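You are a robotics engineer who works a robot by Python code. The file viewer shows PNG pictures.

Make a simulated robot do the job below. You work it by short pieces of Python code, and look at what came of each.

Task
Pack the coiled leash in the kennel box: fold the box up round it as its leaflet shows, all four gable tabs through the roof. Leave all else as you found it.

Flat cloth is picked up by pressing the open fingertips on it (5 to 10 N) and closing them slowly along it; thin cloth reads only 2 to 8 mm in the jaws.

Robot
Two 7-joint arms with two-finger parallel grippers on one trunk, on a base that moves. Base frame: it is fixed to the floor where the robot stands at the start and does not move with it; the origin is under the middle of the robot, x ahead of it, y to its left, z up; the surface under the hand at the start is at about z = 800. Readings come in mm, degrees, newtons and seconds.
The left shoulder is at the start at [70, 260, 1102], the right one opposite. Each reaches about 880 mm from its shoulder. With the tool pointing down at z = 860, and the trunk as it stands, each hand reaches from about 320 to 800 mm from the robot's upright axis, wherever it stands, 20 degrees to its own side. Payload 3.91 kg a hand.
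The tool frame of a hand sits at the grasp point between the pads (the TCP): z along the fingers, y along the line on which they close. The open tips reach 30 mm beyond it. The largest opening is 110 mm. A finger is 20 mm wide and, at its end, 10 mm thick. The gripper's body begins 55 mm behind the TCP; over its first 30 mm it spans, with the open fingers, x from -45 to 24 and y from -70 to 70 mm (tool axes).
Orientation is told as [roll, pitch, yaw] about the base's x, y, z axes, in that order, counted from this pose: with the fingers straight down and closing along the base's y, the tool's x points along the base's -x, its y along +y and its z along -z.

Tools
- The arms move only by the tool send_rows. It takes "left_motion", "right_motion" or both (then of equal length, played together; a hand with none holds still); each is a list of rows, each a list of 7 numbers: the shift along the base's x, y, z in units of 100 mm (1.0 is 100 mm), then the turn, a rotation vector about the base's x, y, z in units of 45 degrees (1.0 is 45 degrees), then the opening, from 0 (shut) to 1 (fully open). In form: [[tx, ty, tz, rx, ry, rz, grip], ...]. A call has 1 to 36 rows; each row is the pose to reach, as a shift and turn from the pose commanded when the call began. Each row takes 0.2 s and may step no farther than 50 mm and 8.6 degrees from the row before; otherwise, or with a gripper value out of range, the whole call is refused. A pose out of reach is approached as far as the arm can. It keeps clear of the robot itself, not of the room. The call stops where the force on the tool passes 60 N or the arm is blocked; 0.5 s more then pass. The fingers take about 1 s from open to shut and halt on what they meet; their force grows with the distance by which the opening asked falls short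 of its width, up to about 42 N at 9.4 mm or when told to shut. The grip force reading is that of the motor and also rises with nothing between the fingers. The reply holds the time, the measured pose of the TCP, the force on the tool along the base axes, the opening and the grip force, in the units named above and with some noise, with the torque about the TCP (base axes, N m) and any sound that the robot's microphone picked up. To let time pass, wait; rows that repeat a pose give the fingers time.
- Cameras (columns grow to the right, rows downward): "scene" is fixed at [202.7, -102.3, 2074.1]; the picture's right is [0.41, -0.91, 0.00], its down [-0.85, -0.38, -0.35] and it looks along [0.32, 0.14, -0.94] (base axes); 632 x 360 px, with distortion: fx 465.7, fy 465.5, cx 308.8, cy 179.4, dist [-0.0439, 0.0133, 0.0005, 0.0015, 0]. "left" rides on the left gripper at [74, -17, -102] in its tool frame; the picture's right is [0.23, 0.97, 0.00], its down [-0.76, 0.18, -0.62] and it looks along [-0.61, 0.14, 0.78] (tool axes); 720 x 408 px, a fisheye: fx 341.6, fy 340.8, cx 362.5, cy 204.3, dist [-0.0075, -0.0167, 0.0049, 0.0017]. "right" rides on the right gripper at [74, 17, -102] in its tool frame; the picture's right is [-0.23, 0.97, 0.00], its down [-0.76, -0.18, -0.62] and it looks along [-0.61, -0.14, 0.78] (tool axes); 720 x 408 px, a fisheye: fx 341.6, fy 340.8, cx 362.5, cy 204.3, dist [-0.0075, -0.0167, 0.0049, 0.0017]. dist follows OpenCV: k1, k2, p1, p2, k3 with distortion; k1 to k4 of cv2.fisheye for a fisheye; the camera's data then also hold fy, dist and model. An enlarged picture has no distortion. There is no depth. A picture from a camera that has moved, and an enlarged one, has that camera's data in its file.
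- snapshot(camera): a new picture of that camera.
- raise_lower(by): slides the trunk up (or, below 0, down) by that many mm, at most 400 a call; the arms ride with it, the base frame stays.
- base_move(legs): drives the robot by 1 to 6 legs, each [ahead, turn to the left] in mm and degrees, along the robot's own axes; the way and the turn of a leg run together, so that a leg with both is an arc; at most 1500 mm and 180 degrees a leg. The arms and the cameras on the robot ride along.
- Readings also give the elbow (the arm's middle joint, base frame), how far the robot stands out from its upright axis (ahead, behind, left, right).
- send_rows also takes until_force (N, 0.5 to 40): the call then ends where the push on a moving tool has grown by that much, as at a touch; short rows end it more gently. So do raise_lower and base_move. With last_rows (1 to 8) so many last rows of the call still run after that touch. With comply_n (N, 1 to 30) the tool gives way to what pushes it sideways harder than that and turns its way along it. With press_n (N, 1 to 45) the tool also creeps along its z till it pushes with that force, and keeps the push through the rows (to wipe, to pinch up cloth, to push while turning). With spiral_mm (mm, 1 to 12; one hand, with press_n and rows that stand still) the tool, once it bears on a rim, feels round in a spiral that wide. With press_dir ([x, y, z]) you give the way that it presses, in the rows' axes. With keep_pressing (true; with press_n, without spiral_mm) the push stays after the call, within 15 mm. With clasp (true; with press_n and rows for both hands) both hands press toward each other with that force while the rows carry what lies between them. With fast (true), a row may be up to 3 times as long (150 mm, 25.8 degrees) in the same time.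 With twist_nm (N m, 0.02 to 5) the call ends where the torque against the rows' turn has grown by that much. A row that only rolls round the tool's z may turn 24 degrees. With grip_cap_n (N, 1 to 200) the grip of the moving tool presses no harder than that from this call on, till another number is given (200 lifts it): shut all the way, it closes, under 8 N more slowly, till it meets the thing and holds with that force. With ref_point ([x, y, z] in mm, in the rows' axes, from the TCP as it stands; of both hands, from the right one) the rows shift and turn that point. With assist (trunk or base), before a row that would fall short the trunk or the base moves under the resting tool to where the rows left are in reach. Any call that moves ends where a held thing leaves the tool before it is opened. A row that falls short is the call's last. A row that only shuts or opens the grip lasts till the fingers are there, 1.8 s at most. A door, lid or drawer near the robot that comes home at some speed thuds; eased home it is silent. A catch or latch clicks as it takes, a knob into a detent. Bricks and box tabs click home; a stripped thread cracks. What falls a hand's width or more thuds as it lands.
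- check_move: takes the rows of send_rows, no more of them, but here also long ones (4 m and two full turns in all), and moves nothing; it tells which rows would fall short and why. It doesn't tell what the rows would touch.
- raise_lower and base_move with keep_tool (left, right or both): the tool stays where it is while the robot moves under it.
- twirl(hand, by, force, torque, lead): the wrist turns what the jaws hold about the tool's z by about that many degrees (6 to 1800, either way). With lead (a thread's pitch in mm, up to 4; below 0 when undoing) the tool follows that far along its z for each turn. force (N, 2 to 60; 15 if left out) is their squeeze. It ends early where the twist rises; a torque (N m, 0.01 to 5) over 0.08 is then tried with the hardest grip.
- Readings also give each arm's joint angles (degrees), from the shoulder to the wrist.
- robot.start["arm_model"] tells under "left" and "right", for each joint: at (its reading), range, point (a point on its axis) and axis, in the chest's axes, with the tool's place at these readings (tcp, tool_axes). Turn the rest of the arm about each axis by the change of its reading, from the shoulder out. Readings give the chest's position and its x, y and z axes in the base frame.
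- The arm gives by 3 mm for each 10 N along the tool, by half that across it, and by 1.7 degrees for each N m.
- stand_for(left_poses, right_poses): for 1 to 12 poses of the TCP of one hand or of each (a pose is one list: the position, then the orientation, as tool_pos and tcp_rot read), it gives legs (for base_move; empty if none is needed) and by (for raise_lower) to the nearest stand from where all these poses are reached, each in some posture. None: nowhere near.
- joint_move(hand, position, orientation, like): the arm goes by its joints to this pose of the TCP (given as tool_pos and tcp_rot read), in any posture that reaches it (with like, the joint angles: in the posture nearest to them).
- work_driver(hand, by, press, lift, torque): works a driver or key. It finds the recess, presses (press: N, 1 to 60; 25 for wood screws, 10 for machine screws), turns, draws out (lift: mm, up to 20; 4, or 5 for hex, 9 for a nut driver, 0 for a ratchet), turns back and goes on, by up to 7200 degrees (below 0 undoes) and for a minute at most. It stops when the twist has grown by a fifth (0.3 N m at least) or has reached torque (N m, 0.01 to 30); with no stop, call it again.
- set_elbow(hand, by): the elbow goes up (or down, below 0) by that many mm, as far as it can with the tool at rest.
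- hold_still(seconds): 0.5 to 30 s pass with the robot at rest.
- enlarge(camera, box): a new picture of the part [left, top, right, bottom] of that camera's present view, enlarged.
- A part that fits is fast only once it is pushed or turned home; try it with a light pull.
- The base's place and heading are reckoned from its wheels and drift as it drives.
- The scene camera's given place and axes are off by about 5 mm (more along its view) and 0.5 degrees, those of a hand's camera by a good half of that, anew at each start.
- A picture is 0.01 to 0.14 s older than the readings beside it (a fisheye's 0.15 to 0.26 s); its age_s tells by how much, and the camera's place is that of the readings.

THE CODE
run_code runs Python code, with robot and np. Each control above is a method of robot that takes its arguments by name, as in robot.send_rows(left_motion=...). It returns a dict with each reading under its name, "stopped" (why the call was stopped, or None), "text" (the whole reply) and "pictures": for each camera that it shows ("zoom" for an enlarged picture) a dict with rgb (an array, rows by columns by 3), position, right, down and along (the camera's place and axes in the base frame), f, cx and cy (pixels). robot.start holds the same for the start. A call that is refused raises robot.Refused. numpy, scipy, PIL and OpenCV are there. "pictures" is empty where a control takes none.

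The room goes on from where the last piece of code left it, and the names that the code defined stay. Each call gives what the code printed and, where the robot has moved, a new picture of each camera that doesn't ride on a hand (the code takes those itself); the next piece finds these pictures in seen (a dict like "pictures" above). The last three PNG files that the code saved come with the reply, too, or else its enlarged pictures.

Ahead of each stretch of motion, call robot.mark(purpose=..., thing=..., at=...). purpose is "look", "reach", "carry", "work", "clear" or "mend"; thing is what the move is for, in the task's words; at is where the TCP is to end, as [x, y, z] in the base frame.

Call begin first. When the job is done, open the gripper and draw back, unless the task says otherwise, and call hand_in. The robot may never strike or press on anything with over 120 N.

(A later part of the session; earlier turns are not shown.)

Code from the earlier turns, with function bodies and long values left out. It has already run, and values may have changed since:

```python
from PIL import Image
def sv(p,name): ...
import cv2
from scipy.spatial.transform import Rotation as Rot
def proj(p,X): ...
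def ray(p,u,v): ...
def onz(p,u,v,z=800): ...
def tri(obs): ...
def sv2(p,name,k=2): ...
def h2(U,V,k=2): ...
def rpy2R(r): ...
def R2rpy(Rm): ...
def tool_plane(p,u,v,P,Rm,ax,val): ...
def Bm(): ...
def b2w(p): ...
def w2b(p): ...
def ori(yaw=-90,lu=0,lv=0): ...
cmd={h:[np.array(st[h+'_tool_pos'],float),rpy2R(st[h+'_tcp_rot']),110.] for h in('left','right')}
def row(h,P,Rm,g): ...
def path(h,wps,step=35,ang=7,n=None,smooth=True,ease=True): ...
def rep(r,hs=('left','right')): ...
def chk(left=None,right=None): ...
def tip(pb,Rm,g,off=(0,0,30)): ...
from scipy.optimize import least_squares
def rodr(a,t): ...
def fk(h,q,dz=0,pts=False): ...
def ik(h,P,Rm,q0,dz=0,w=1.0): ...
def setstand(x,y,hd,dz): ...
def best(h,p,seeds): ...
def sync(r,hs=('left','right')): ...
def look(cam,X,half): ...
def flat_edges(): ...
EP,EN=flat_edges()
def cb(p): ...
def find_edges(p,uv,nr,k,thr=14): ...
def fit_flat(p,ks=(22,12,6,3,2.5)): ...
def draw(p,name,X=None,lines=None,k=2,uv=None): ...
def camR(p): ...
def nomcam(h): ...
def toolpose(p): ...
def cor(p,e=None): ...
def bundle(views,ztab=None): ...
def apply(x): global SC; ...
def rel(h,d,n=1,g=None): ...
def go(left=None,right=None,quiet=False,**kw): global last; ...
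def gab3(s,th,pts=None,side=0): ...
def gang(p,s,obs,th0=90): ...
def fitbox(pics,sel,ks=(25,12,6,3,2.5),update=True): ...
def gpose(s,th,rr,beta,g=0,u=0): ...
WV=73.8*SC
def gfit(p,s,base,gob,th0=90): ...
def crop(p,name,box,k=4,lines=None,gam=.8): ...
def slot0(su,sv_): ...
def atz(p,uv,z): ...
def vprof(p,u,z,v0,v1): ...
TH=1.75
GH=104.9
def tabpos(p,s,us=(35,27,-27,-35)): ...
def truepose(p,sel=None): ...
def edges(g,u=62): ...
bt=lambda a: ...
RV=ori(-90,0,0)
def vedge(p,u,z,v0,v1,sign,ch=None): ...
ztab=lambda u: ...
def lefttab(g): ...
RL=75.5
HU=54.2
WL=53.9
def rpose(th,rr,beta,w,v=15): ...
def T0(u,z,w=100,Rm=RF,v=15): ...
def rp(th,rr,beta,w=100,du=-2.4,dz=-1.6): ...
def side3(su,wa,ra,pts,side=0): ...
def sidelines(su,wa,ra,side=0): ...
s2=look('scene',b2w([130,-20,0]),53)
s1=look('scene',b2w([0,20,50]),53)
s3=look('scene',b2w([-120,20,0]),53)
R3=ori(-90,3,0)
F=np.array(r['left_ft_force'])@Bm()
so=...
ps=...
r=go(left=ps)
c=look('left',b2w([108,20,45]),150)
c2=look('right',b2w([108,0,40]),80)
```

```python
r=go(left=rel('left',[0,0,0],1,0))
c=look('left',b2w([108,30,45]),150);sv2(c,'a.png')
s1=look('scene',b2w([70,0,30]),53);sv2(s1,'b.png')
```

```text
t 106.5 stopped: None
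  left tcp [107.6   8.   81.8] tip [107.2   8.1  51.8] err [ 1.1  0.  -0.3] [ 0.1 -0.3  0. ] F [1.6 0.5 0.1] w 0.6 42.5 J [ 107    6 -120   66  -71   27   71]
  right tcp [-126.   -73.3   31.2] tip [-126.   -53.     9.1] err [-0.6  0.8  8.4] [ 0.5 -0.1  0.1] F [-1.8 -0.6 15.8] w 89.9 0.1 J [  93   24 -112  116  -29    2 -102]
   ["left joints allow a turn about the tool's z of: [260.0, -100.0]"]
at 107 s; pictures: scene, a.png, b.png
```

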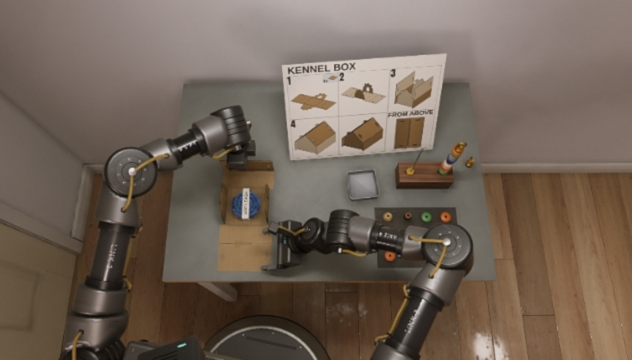

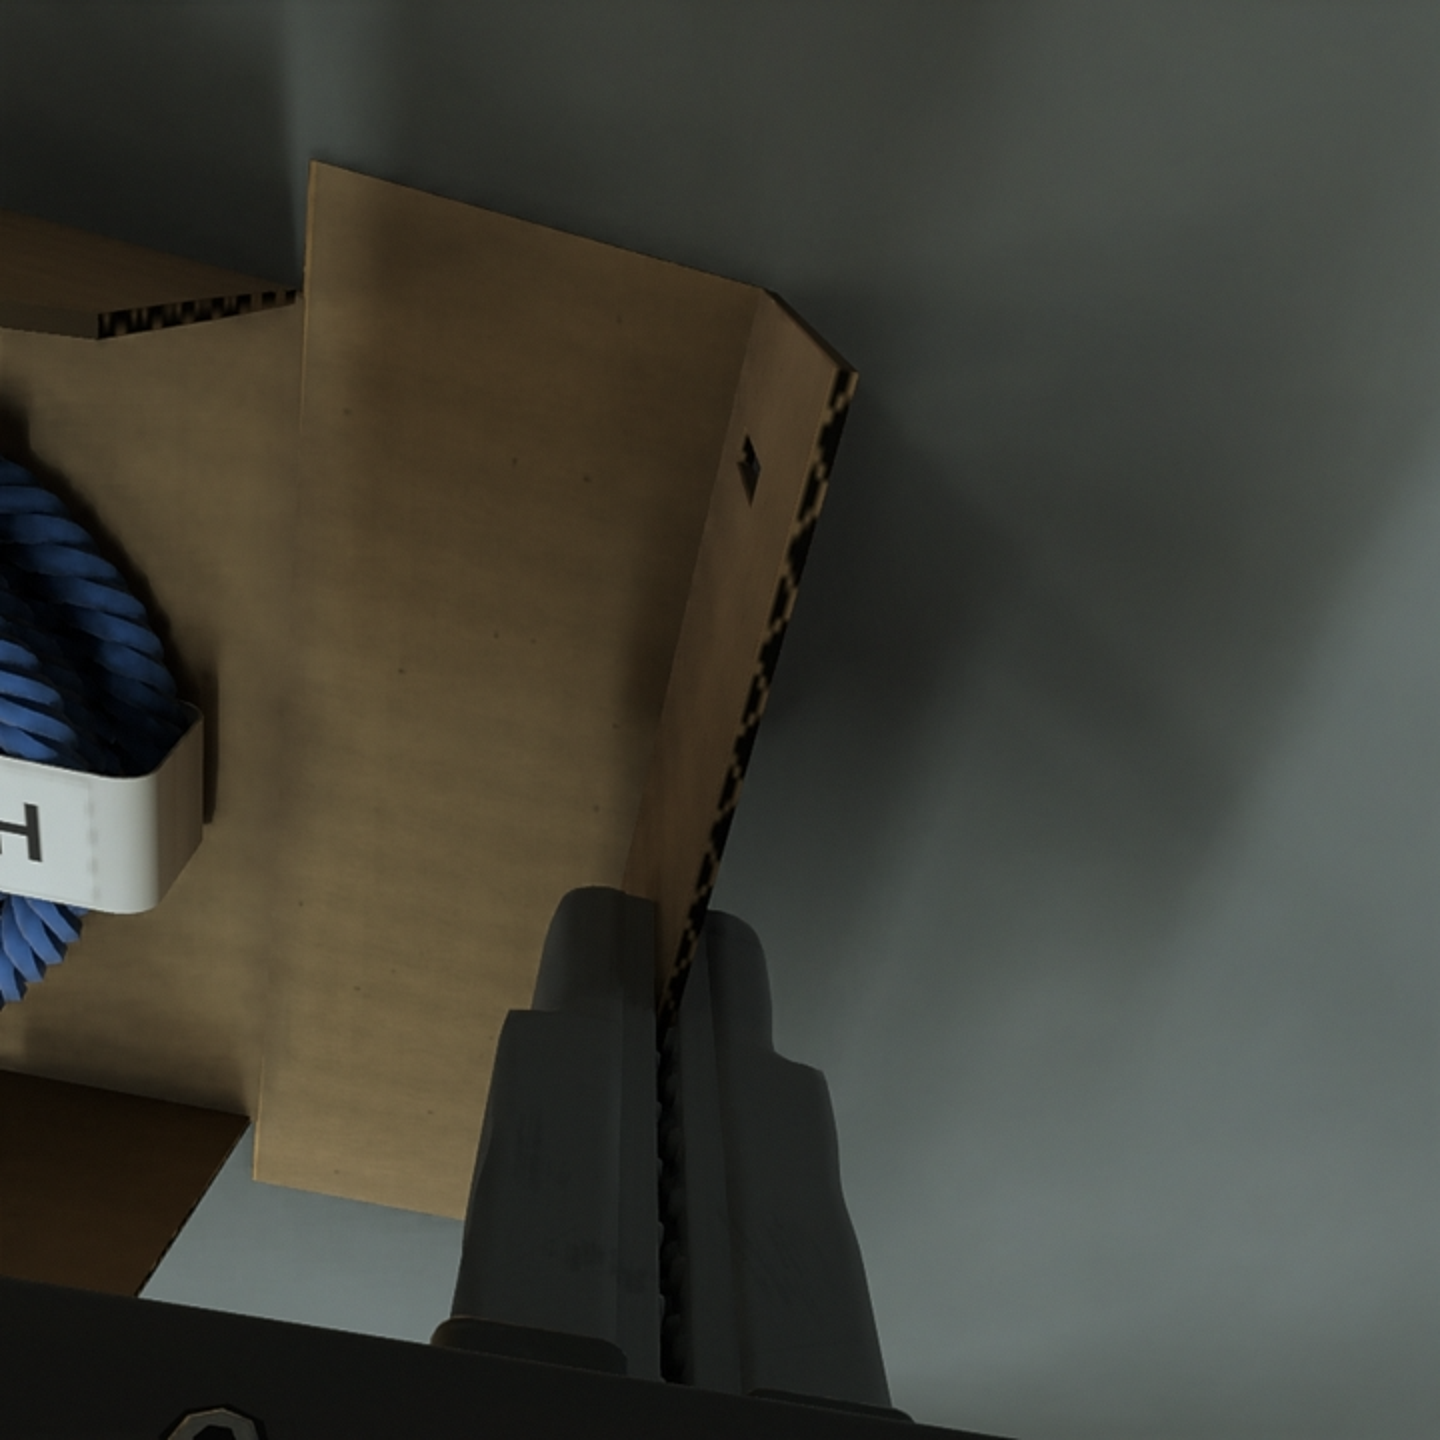

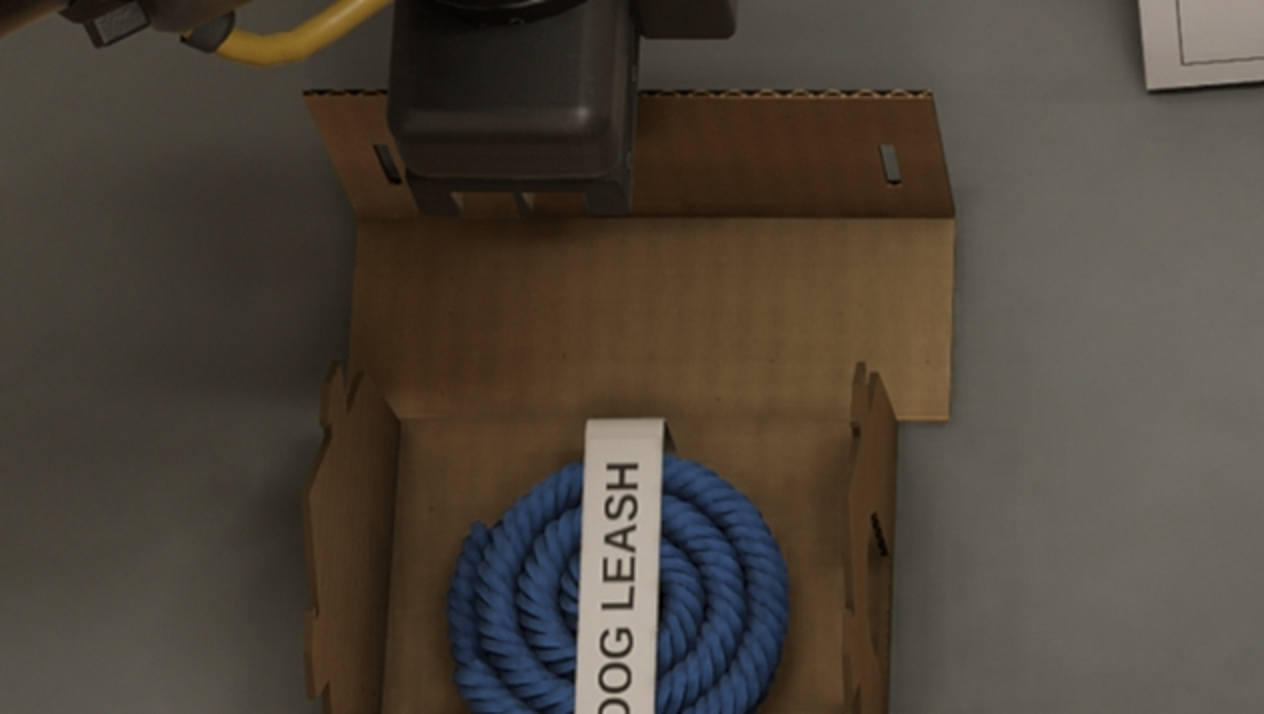

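```python
def sfit(p,su,obs,x0,pr=1.0,extra=[]):
    def f(x):
        X=np.array([side3(su,x[0],x[1],[o[0]],o[1])[0] for o in obs]+[e[0] for e in extra])
        return np.r_[(proj(cor(p),b2w(X+x[2:5]))-np.array([o[-1] for o in obs+extra],float)).ravel(),x[2:5]/pr]
    so=least_squares(f,[*x0,0,0,0]);print('wall,roof,shift',so.x.round(2),'res',so.fun[:-3].round(1));return so.x
xa=sfit(c,1,[((0,0.3,WV),1,h2(316,163)),((0,0.3,-WV),1,h2(256,1180)),((1,RL,WV),0,h2(848,372)),((1,0.9,WV),1,h2(757,291)),((1,46.7,58.2),1,h2(752,506))],(2,87))
xb=sfit(s1,1,[((0,0.3,-WV),1,h2(948,417)),((1,RL,WV),0,h2(304,93)),((1,RL,-WV),0,h2(932,94)),((1,0.9,-WV),1,h2(955,218)),((1,0.9,WV),1,h2(358,218))],(2,87),.3)
P,Rm=toolpose(c);print('eave in tool',Rm.T@(b2w(side3(1,xa[0],xa[1],[(1,0,8)])[0]+xa[2:5])-P), 'edge',tool_plane(cor(c),*h2(848,372),P,Rm,1,0))
```

```text
wall,roof,shift [-6.72 95.57 -1.52  0.4   0.19] res [-1.1  2.1 -1.3 -0.6 -0.2 -0.5  1.5  0.7  1.  -1.3]
wall,roof,shift [-1.8  91.5  -0.08  0.39  0.04] res [-0.1  0.5  0.9 -0.3  0.5  0.4 -0.1  0.1  0.9 -1.1]
eave in tool [-1.81012819  0.52391775 88.18575867] edge [63.97620938  0.          5.94395912]
at 107 s; pictures: none, as the robot has not moved
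```

```python
def apose(a,b,du=-1.0,dz=0,v=8,dv=0,g=0):
    A=np.radians(a);B=np.radians(b)
    return tip([HU+WL*np.cos(A)+51.2*np.cos(B)+du,v+dv,TH/2+WL*np.sin(A)+51.2*np.sin(B)+dz],ori(-90,90-b,0),g)
print(w2b(apose(0,89,-3)[0]),w2b(cmd['left'][0]))
robot.mark(purpose='work',thing='far wall and roof of the kennel box',at=list(apose(90,137)[0]))
ps=[apose(a,b,np.interp(a,[0,90],[-2.7,-1])) for a,b in[(5,89),(15,89),(28,90),(42,92),(56,96),(69,101),(80,106),(87,110),(90,112)]]
chk(left=ps+[apose(90,119),apose(91,126),apose(92,132),apose(93,138)])
r=go(left=ps);r=robot.hold_still(seconds=0.5)
c=look('left',b2w([35,55,80]),90);sv2(c,'a.png')
c2=look('right',b2w([35,-55,80]),60);sv2(c2,'b.png')
s1=look('scene',b2w([20,0,60]),53);sv2(s1,'c.png')
```

```text
[106.5171354    8.          82.06263285] [106.52418141   8.          82.06524048]
every row is in reach
t 109.3 stopped: None
  left tcp [ 22.4   8.3 129.1] tip [ 33.8   8.3 101.3] err [-0.3  0.3 -1. ] [ 0.  -0.3  0.1] F [ 0.8  2.4 -0.2] w 0.6 41.8 J [ 118   12 -115  110  -70   -2  107]
  right tcp [-126.   -73.3   31.2] tip [-126.   -53.     9.1] err [-0.6  0.8  8.4] [ 0.5 -0.1  0.1] F [-0.9  0.3 16. ] w 89.9 0.1 J [  93   24 -112  116  -29    2 -102]
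   ["left joints allow a turn about the tool's z of: [280.0, -60.0]"]
at 110 s; pictures: scene, a.png, b.png, c.png
```

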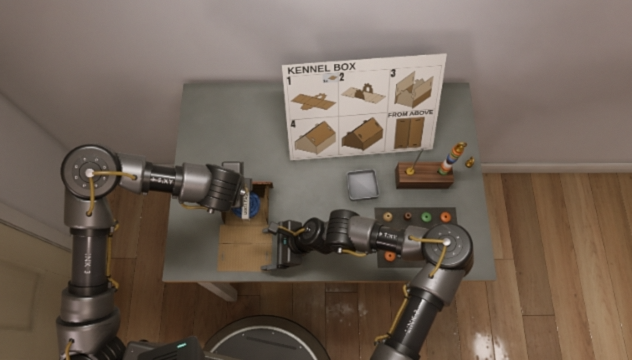

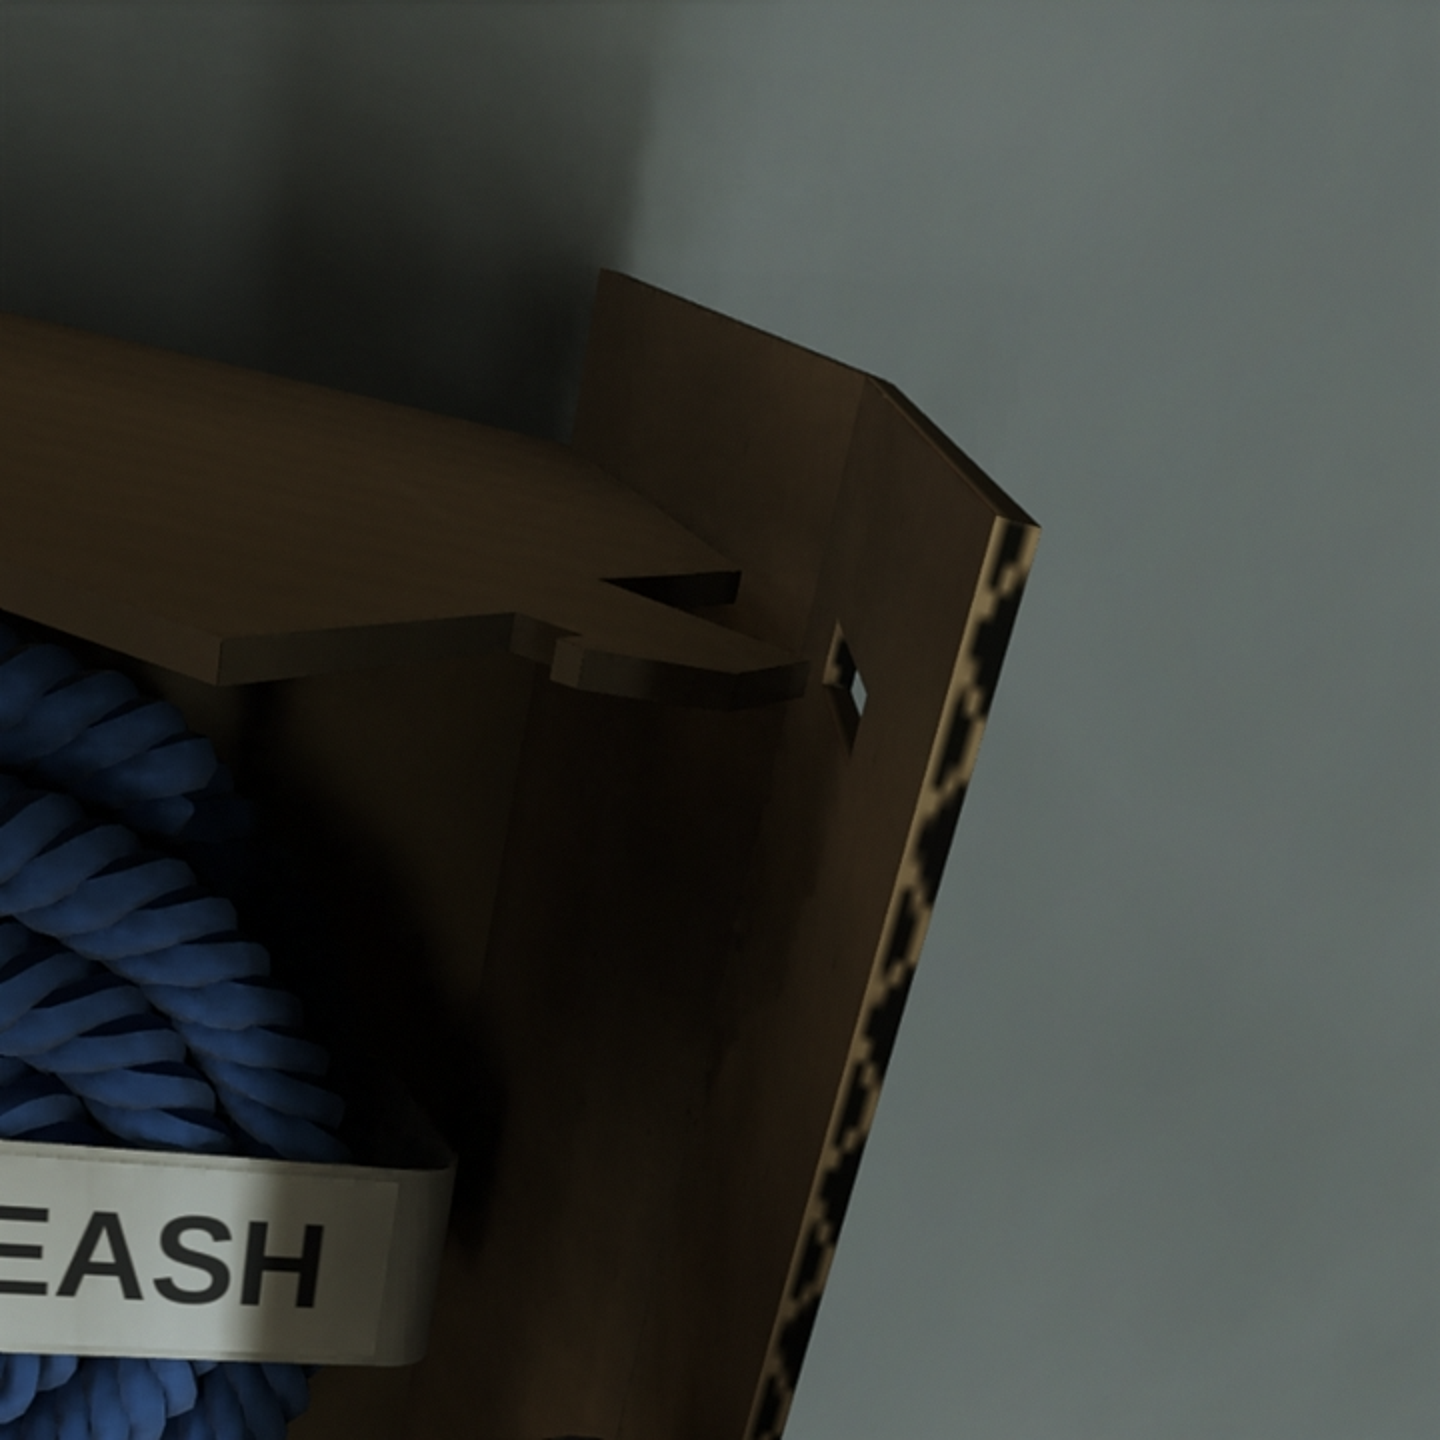

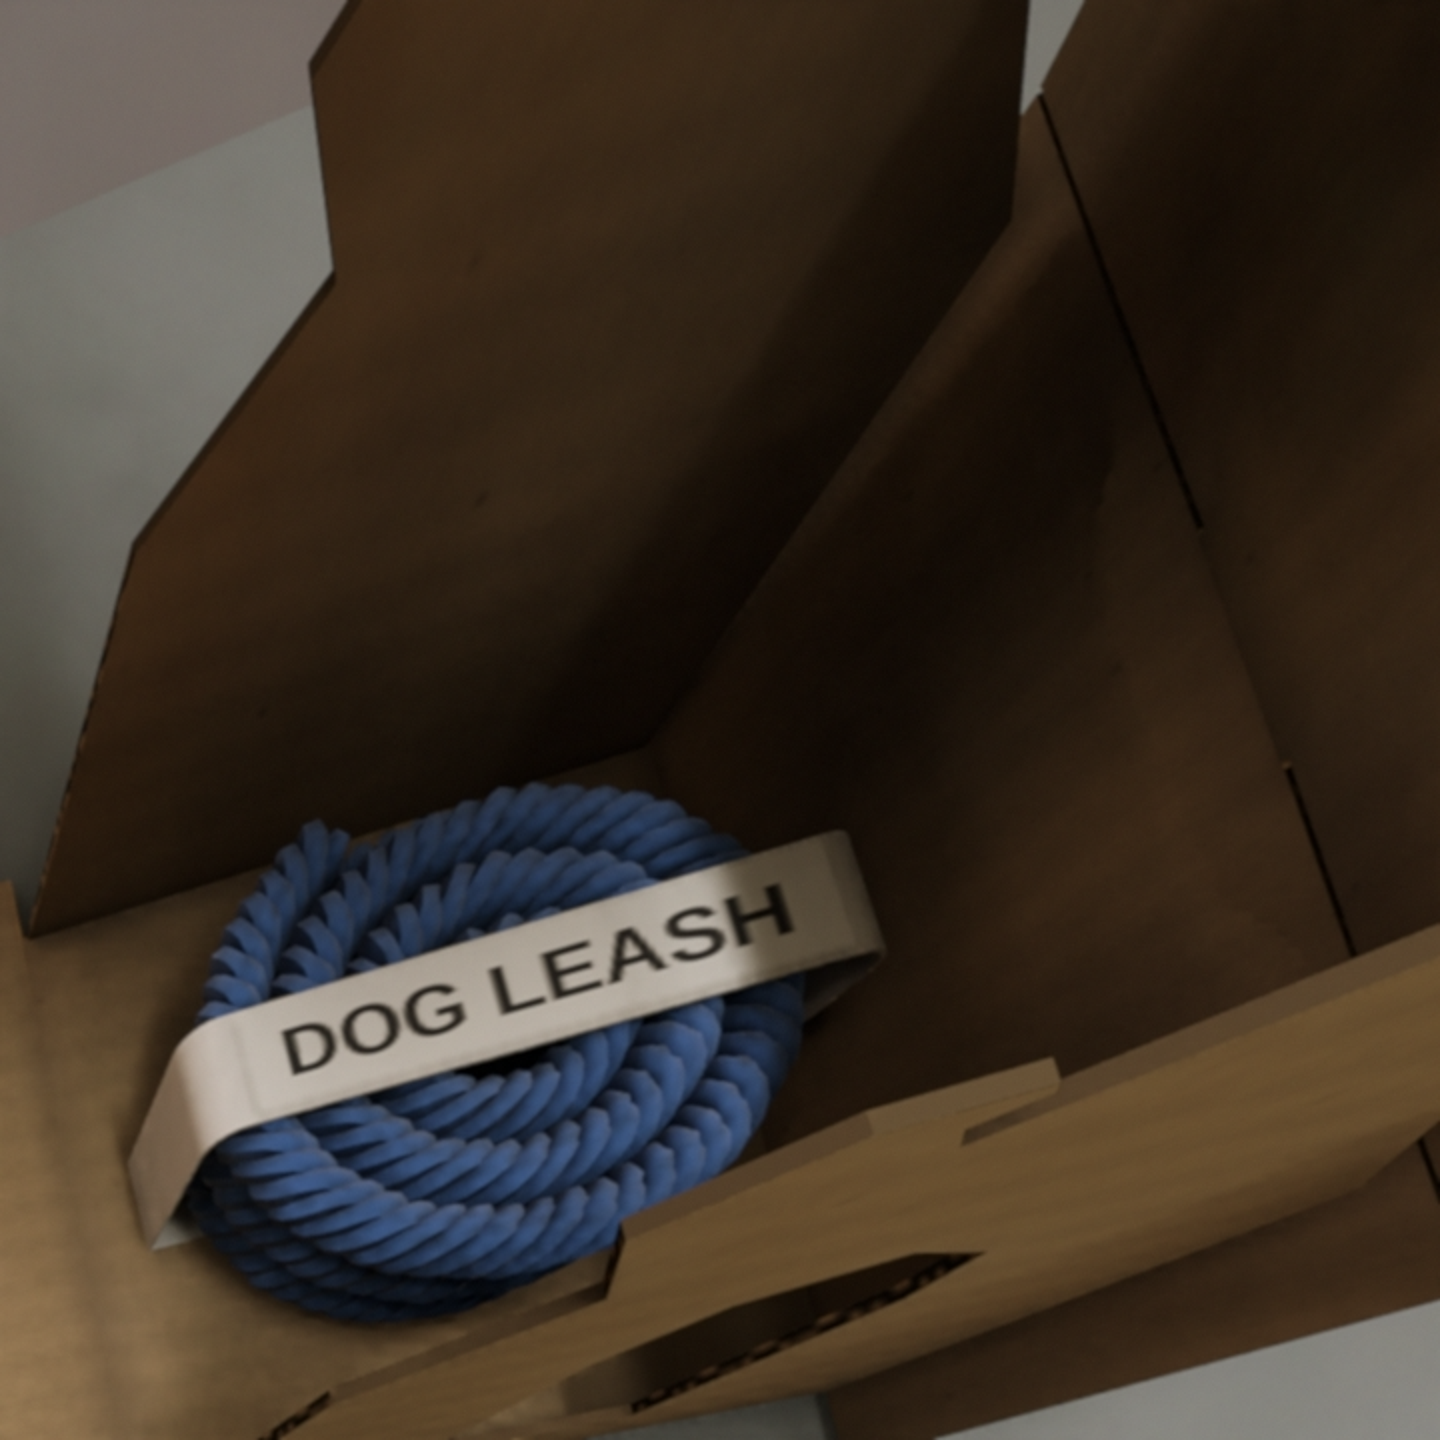

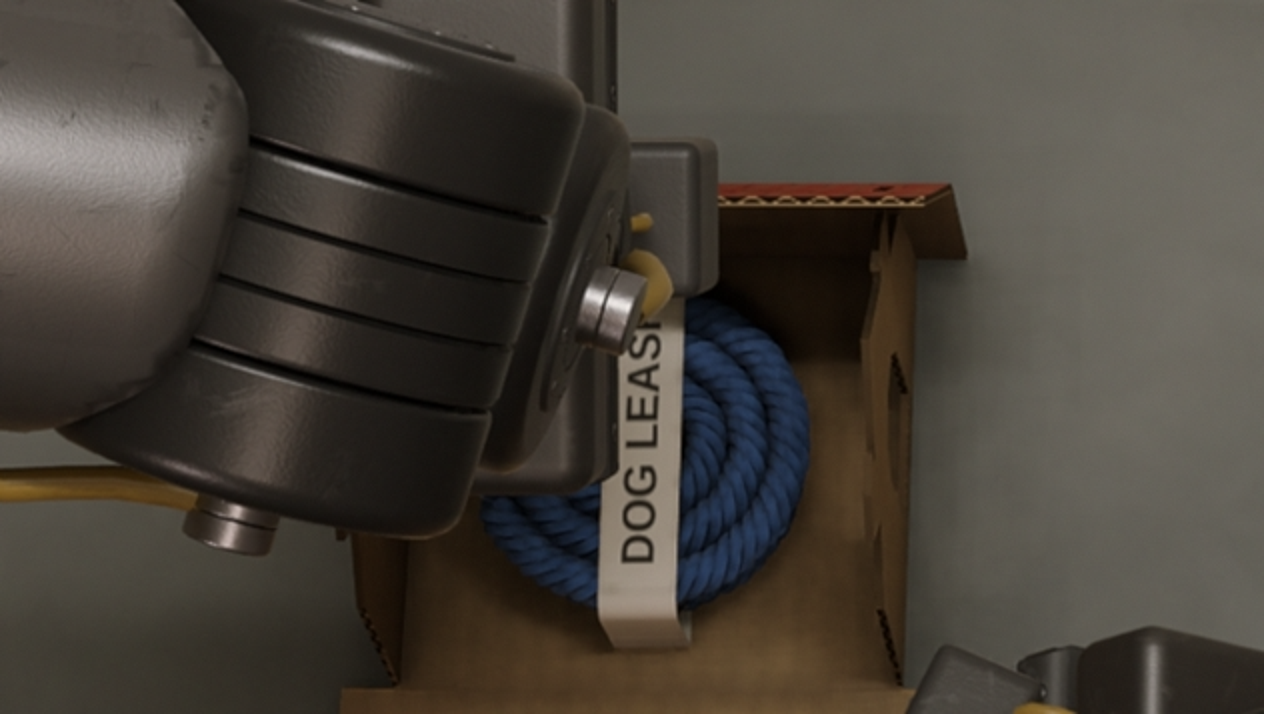

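```python
G=lambda pt,side,s=1:gab3(s,89.9 if s==1 else 90.4,pt,side)[0]
xa=sfit(c,1,[((0,0.3,WV),1,h2(602,268)),((0,WL,WV),1,h2(868,376)),((1,RL,WV),1,h2(997,516)),((1,RL,WV),-1,h2(1041,527)),((1,21.1,61.7),1,h2(838,621)),((1,46.7,58.2),1,h2(851,755))],(90,22),1.0,
 [(G((0,GH),-1),h2(219,640)),(G((40.26,81.1),-1),h2(810,661)),(G((48.2,52),-1),h2(741,571)),(G((20.6,84.9),-1),h2(514,613))])
draw(cor(c),'a.png',lines=[l+Bm()@xa[2:] for l in sidelines(1,xa[0],xa[1],1)+[b2w(gab3(1,89.9,side=-1))]])
im=np.array(Image.open('a.png'))/255;Image.fromarray((255*im**.6).astype('uint8')[200:900,100:1200]).save('a.png')
```

```text
wall,roof,shift [89.74 22.93 -2.73 -0.4   3.22] res [-13.   -2.2   0.2   1.5   0.3  -1.   -0.4  -0.5  -0.3   2.5  -1.9  10.1   6.   -4.8   2.3  -2.1  -2.2  -0.8   2.9  -2. ]
at 110 s; pictures: a.png
```

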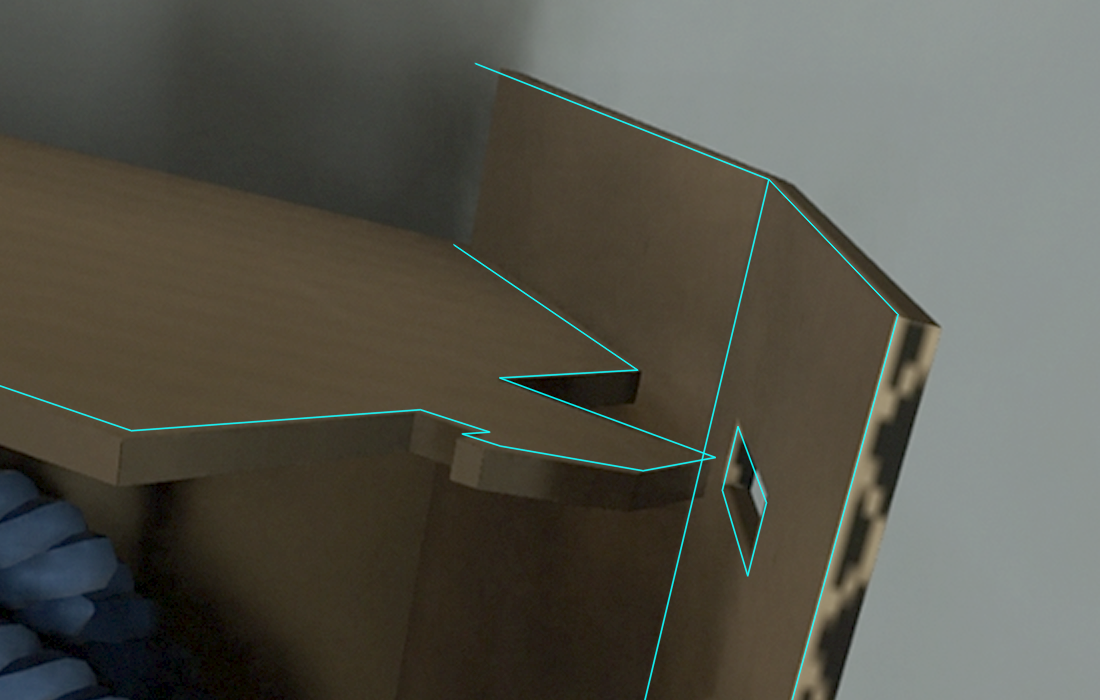

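```python
HZ=0.0  # hinge height above the outer face
def side3(su,wa,ra,pts,side=0,hz=None):
    hz=HZ if hz is None else hz
    a=np.radians(wa);b=a+np.radians(ra);out=[]
    for pn,s_,v in pts:
        o=(side+1)*TH/2-hz
        if pn==0: u=HU+s_*np.cos(a)-o*np.sin(a);z=hz+s_*np.sin(a)+o*np.cos(a)
        else: u=HU+WL*np.cos(a)+s_*np.cos(b)-o*np.sin(b);z=hz+WL*np.sin(a)+s_*np.sin(b)+o*np.cos(b)
        out.append([su*u,v,z])
    return np.array(out)
def gabh(s,th,pts,side,hz=None):
    hz=HZ if hz is None else hz
    X=gab3(s,th,pts,side);X[:,2]+=2*(hz-TH/2);return X
so_=[((0,0.3,WV),1,h2(602,268)),((0,WL,WV),1,h2(868,376)),((1,RL,WV),1,h2(997,516)),((1,RL,WV),-1,h2(1041,527)),((1,21.1,61.7),1,h2(838,621)),((1,21.1,58.2),1,h2(823,686)),((1,46.7,61.7),1,h2(868,697))]
go_=[((0,GH),h2(219,640)),((40.26,81.1),h2(810,661)),((48.2,52),h2(741,571)),((20.6,84.9),h2(514,613)),((31.7,68.2),h2(602,579))]
for hz in(0,TH/2,TH):
    def f(x):
        X=np.array([side3(1,x[0],x[1],[o[0]],o[1],hz)[0] for o in so_]+[gabh(1,x[6],o[0],-1,hz)[0] for o in go_])
        X=Rot.from_euler('y',-x[5],degrees=True).apply(X+[HU,0,0])-[HU,0,0]
        return np.r_[(proj(cor(c),b2w(X+x[2:5]))-np.array([o[-1] for o in so_+go_],float)).ravel(),x[2:5]*1.5]
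    so=least_squares(f,[90,22,0,0,0,0,90]);print(hz,so.x.round(2),round(so.cost,1),so.fun.round(1))
print([atz(s1,h2(*uv),z).round(1) for uv,z in[((967,258),1),((951,184),54.5),((924,203),124)]])
```

```text
0 [89.95 20.96  0.65 -0.47 -0.39  1.56 90.39] 19.3 [-2.6  0.7  0.   1.5  1.1 -1.8  0.  -1.5 -0.2  0.8 -0.4 -0.1 -0.4  0.4 -0.2 -2.4 -0.7  0.8  2.1  1.9  0.4  0.7 -0.1  1.9  1.  -0.7 -0.6]
0.875 [90.39 20.85 -0.09 -0.45 -0.8   1.28 90.3 ] 15.6 [-1.9  0.7 -0.3  1.1  1.1 -1.9 -0.  -1.5 -0.   1.  -0.3  0.1 -0.3  0.6 -0.1 -2.3 -0.1  0.8  1.3  1.8  0.5  0.7 -0.5  1.7 -0.1 -0.7 -1.2]
1.75 [90.82 20.73 -0.84 -0.43 -1.23  1.02 90.21] 15.4 [-1.3  0.7 -0.5  0.8  1.  -2.  -0.  -1.5  0.1  1.2 -0.1  0.3 -0.3  0.8 -0.  -2.1  0.5  0.8  0.6  1.6  0.6  0.7 -0.9  1.6 -1.3 -0.6 -1.8]
[array([ 54.8, -72.8,   1. ]), array([ 54.3, -72.8,  54.5]), array([ 24. , -72.8, 124. ])]
at 110 s; pictures: none, as the robot has not moved
```

```python
HZ=TH/2
r=go(left=[apose(90,b,-1,dz) for b,dz in[(114,-1.4),(117,-2.2),(119.5,-2.3),(122,-2.3),(124.5,-2.3),(126,-2.3)]])
def gam(p,name,k=1,g=.65):
    im=cv2.resize((255*(np.asarray(p['rgb'])/255)**g).astype('uint8'),None,fx=k,fy=k,interpolation=cv2.INTER_CUBIC);Image.fromarray(im).save(name)
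c=look('left',b2w([35,58,80]),70);gam(c,'a.png')
s1=look('scene',b2w([30,-50,70]),53);gam(s1,'c.png',2)
print(r['left_torque'])
```

```text
t 111.4 stopped: None
  left tcp [  4.1   8.9 118.5] tip [21.7  8.9 94.3] err [-1.4  0.9  0.3] [ 0.  -0.1  0. ] F [0.7 0.3 4.7] w 0.6 42.5 J [ 121    4 -122  121  -70  -17  125]
  right tcp [-126.   -73.3   31.2] tip [-126.   -53.     9.1] err [-0.6  0.8  8.4] [ 0.5 -0.1  0.1] F [-1.1  1.3 16. ] w 89.9 0.0 J [  93   24 -112  116  -29    3 -102]
   ["left joints allow a turn about the tool's z of: [300.0, -40.0]"]
[-0.05, 0.21, 0.01]
at 111 s; pictures: scene, a.png, c.png
```

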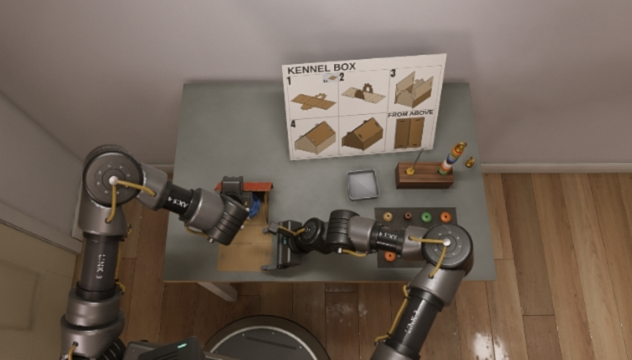

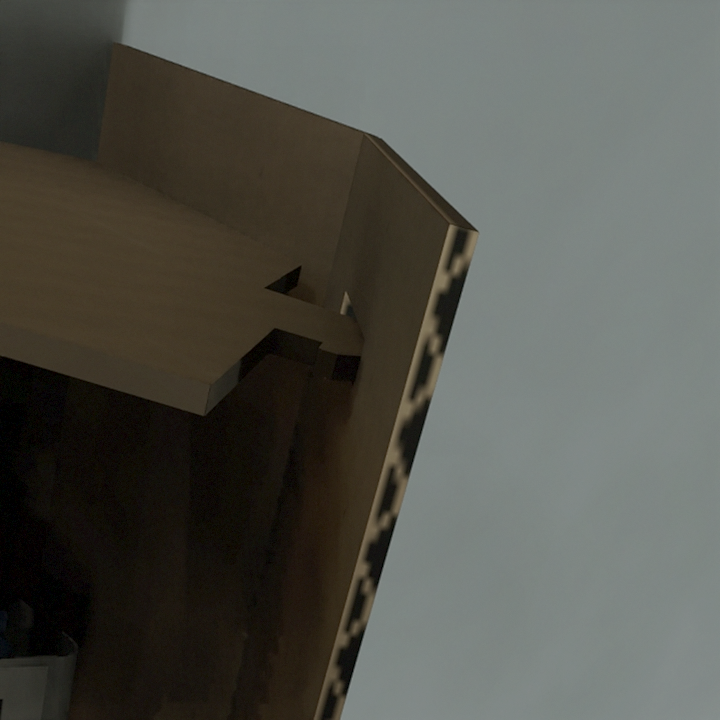

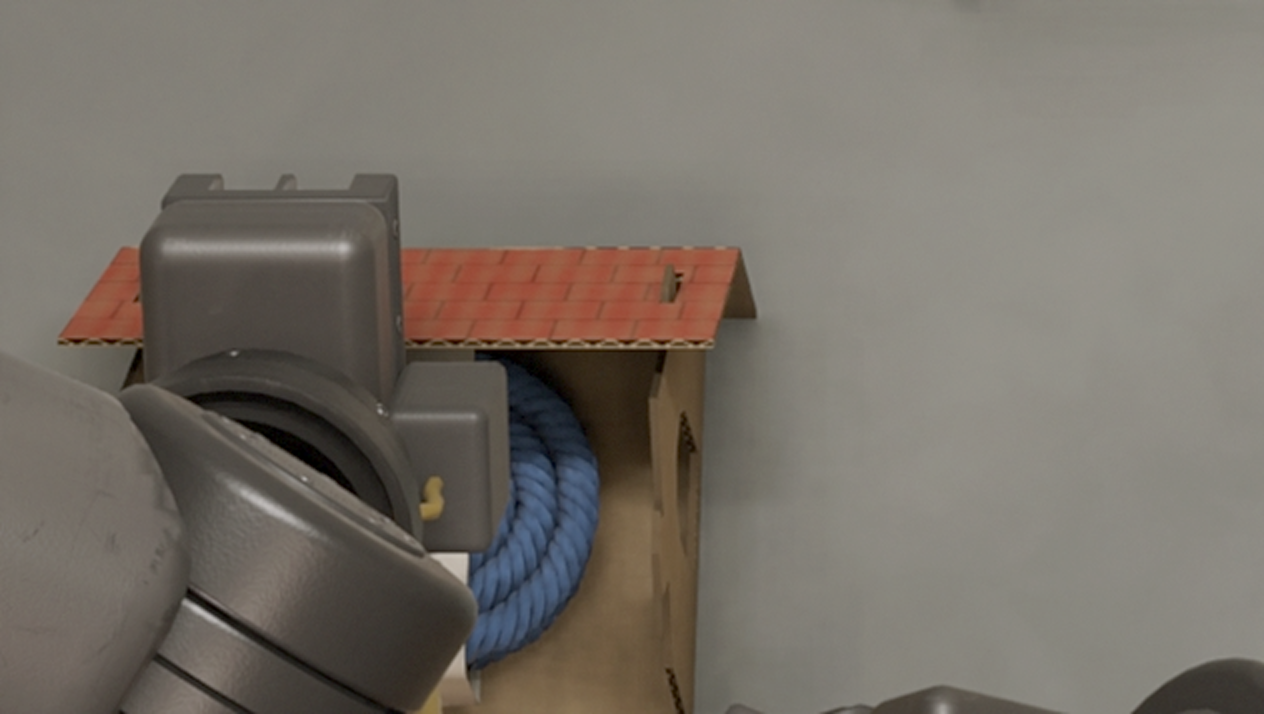

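```python
r=go(left=[apose(a,b,-1,-1.6) for a,b in[(91.8,125.6),(93.3,125.8),(93.6,128),(93.6,130),(93.6,131.6)]])
r=robot.hold_still(seconds=0.5);rep(r,('left',));print(r['left_torque'])
c=look('left',b2w([30,58,85]),50);gam(c,'a.png',2,.55)
s1=look('scene',b2w([30,-50,70]),53);gam(s1,'c.png',2)
c2=look('right',b2w([25,-60,88]),200);gam(c2,'b.png',2)
```

```text
t 112.8 stopped: None
  left tcp [ -4.2  10.  122.5] tip [ 15.7  10.1 100. ] err [-0.1  2.   8.7] [-0.   0.2  0.2] F [ 6.   3.1 24. ] w 1.2 41.8 J [ 123    0 -125  125  -72  -22  134]
  right tcp [-126.   -73.3   31.2] tip [-126.   -53.     9.1] err [-0.6  0.8  8.4] [ 0.5 -0.1  0.1] F [ 0.5 -0.3 15. ] w 89.9 0.1 J [  93   24 -112  116  -29    3 -102]
   ["left joints allow a turn about the tool's z of: [310.0, -30.0]"]
t 113.3 stopped: None
  left tcp [ -4.   10.  122.5] tip [ 15.9  10.1 100. ] err [0.1 2.  8.7] [-0.   0.2  0.1] F [ 5.5  3.2 24.2] w 1.2 41.8 J [ 123    0 -125  125  -72  -22  134]
[-0.18, 0.53, -0.01]
at 113 s; pictures: scene, a.png, c.png, b.png
```

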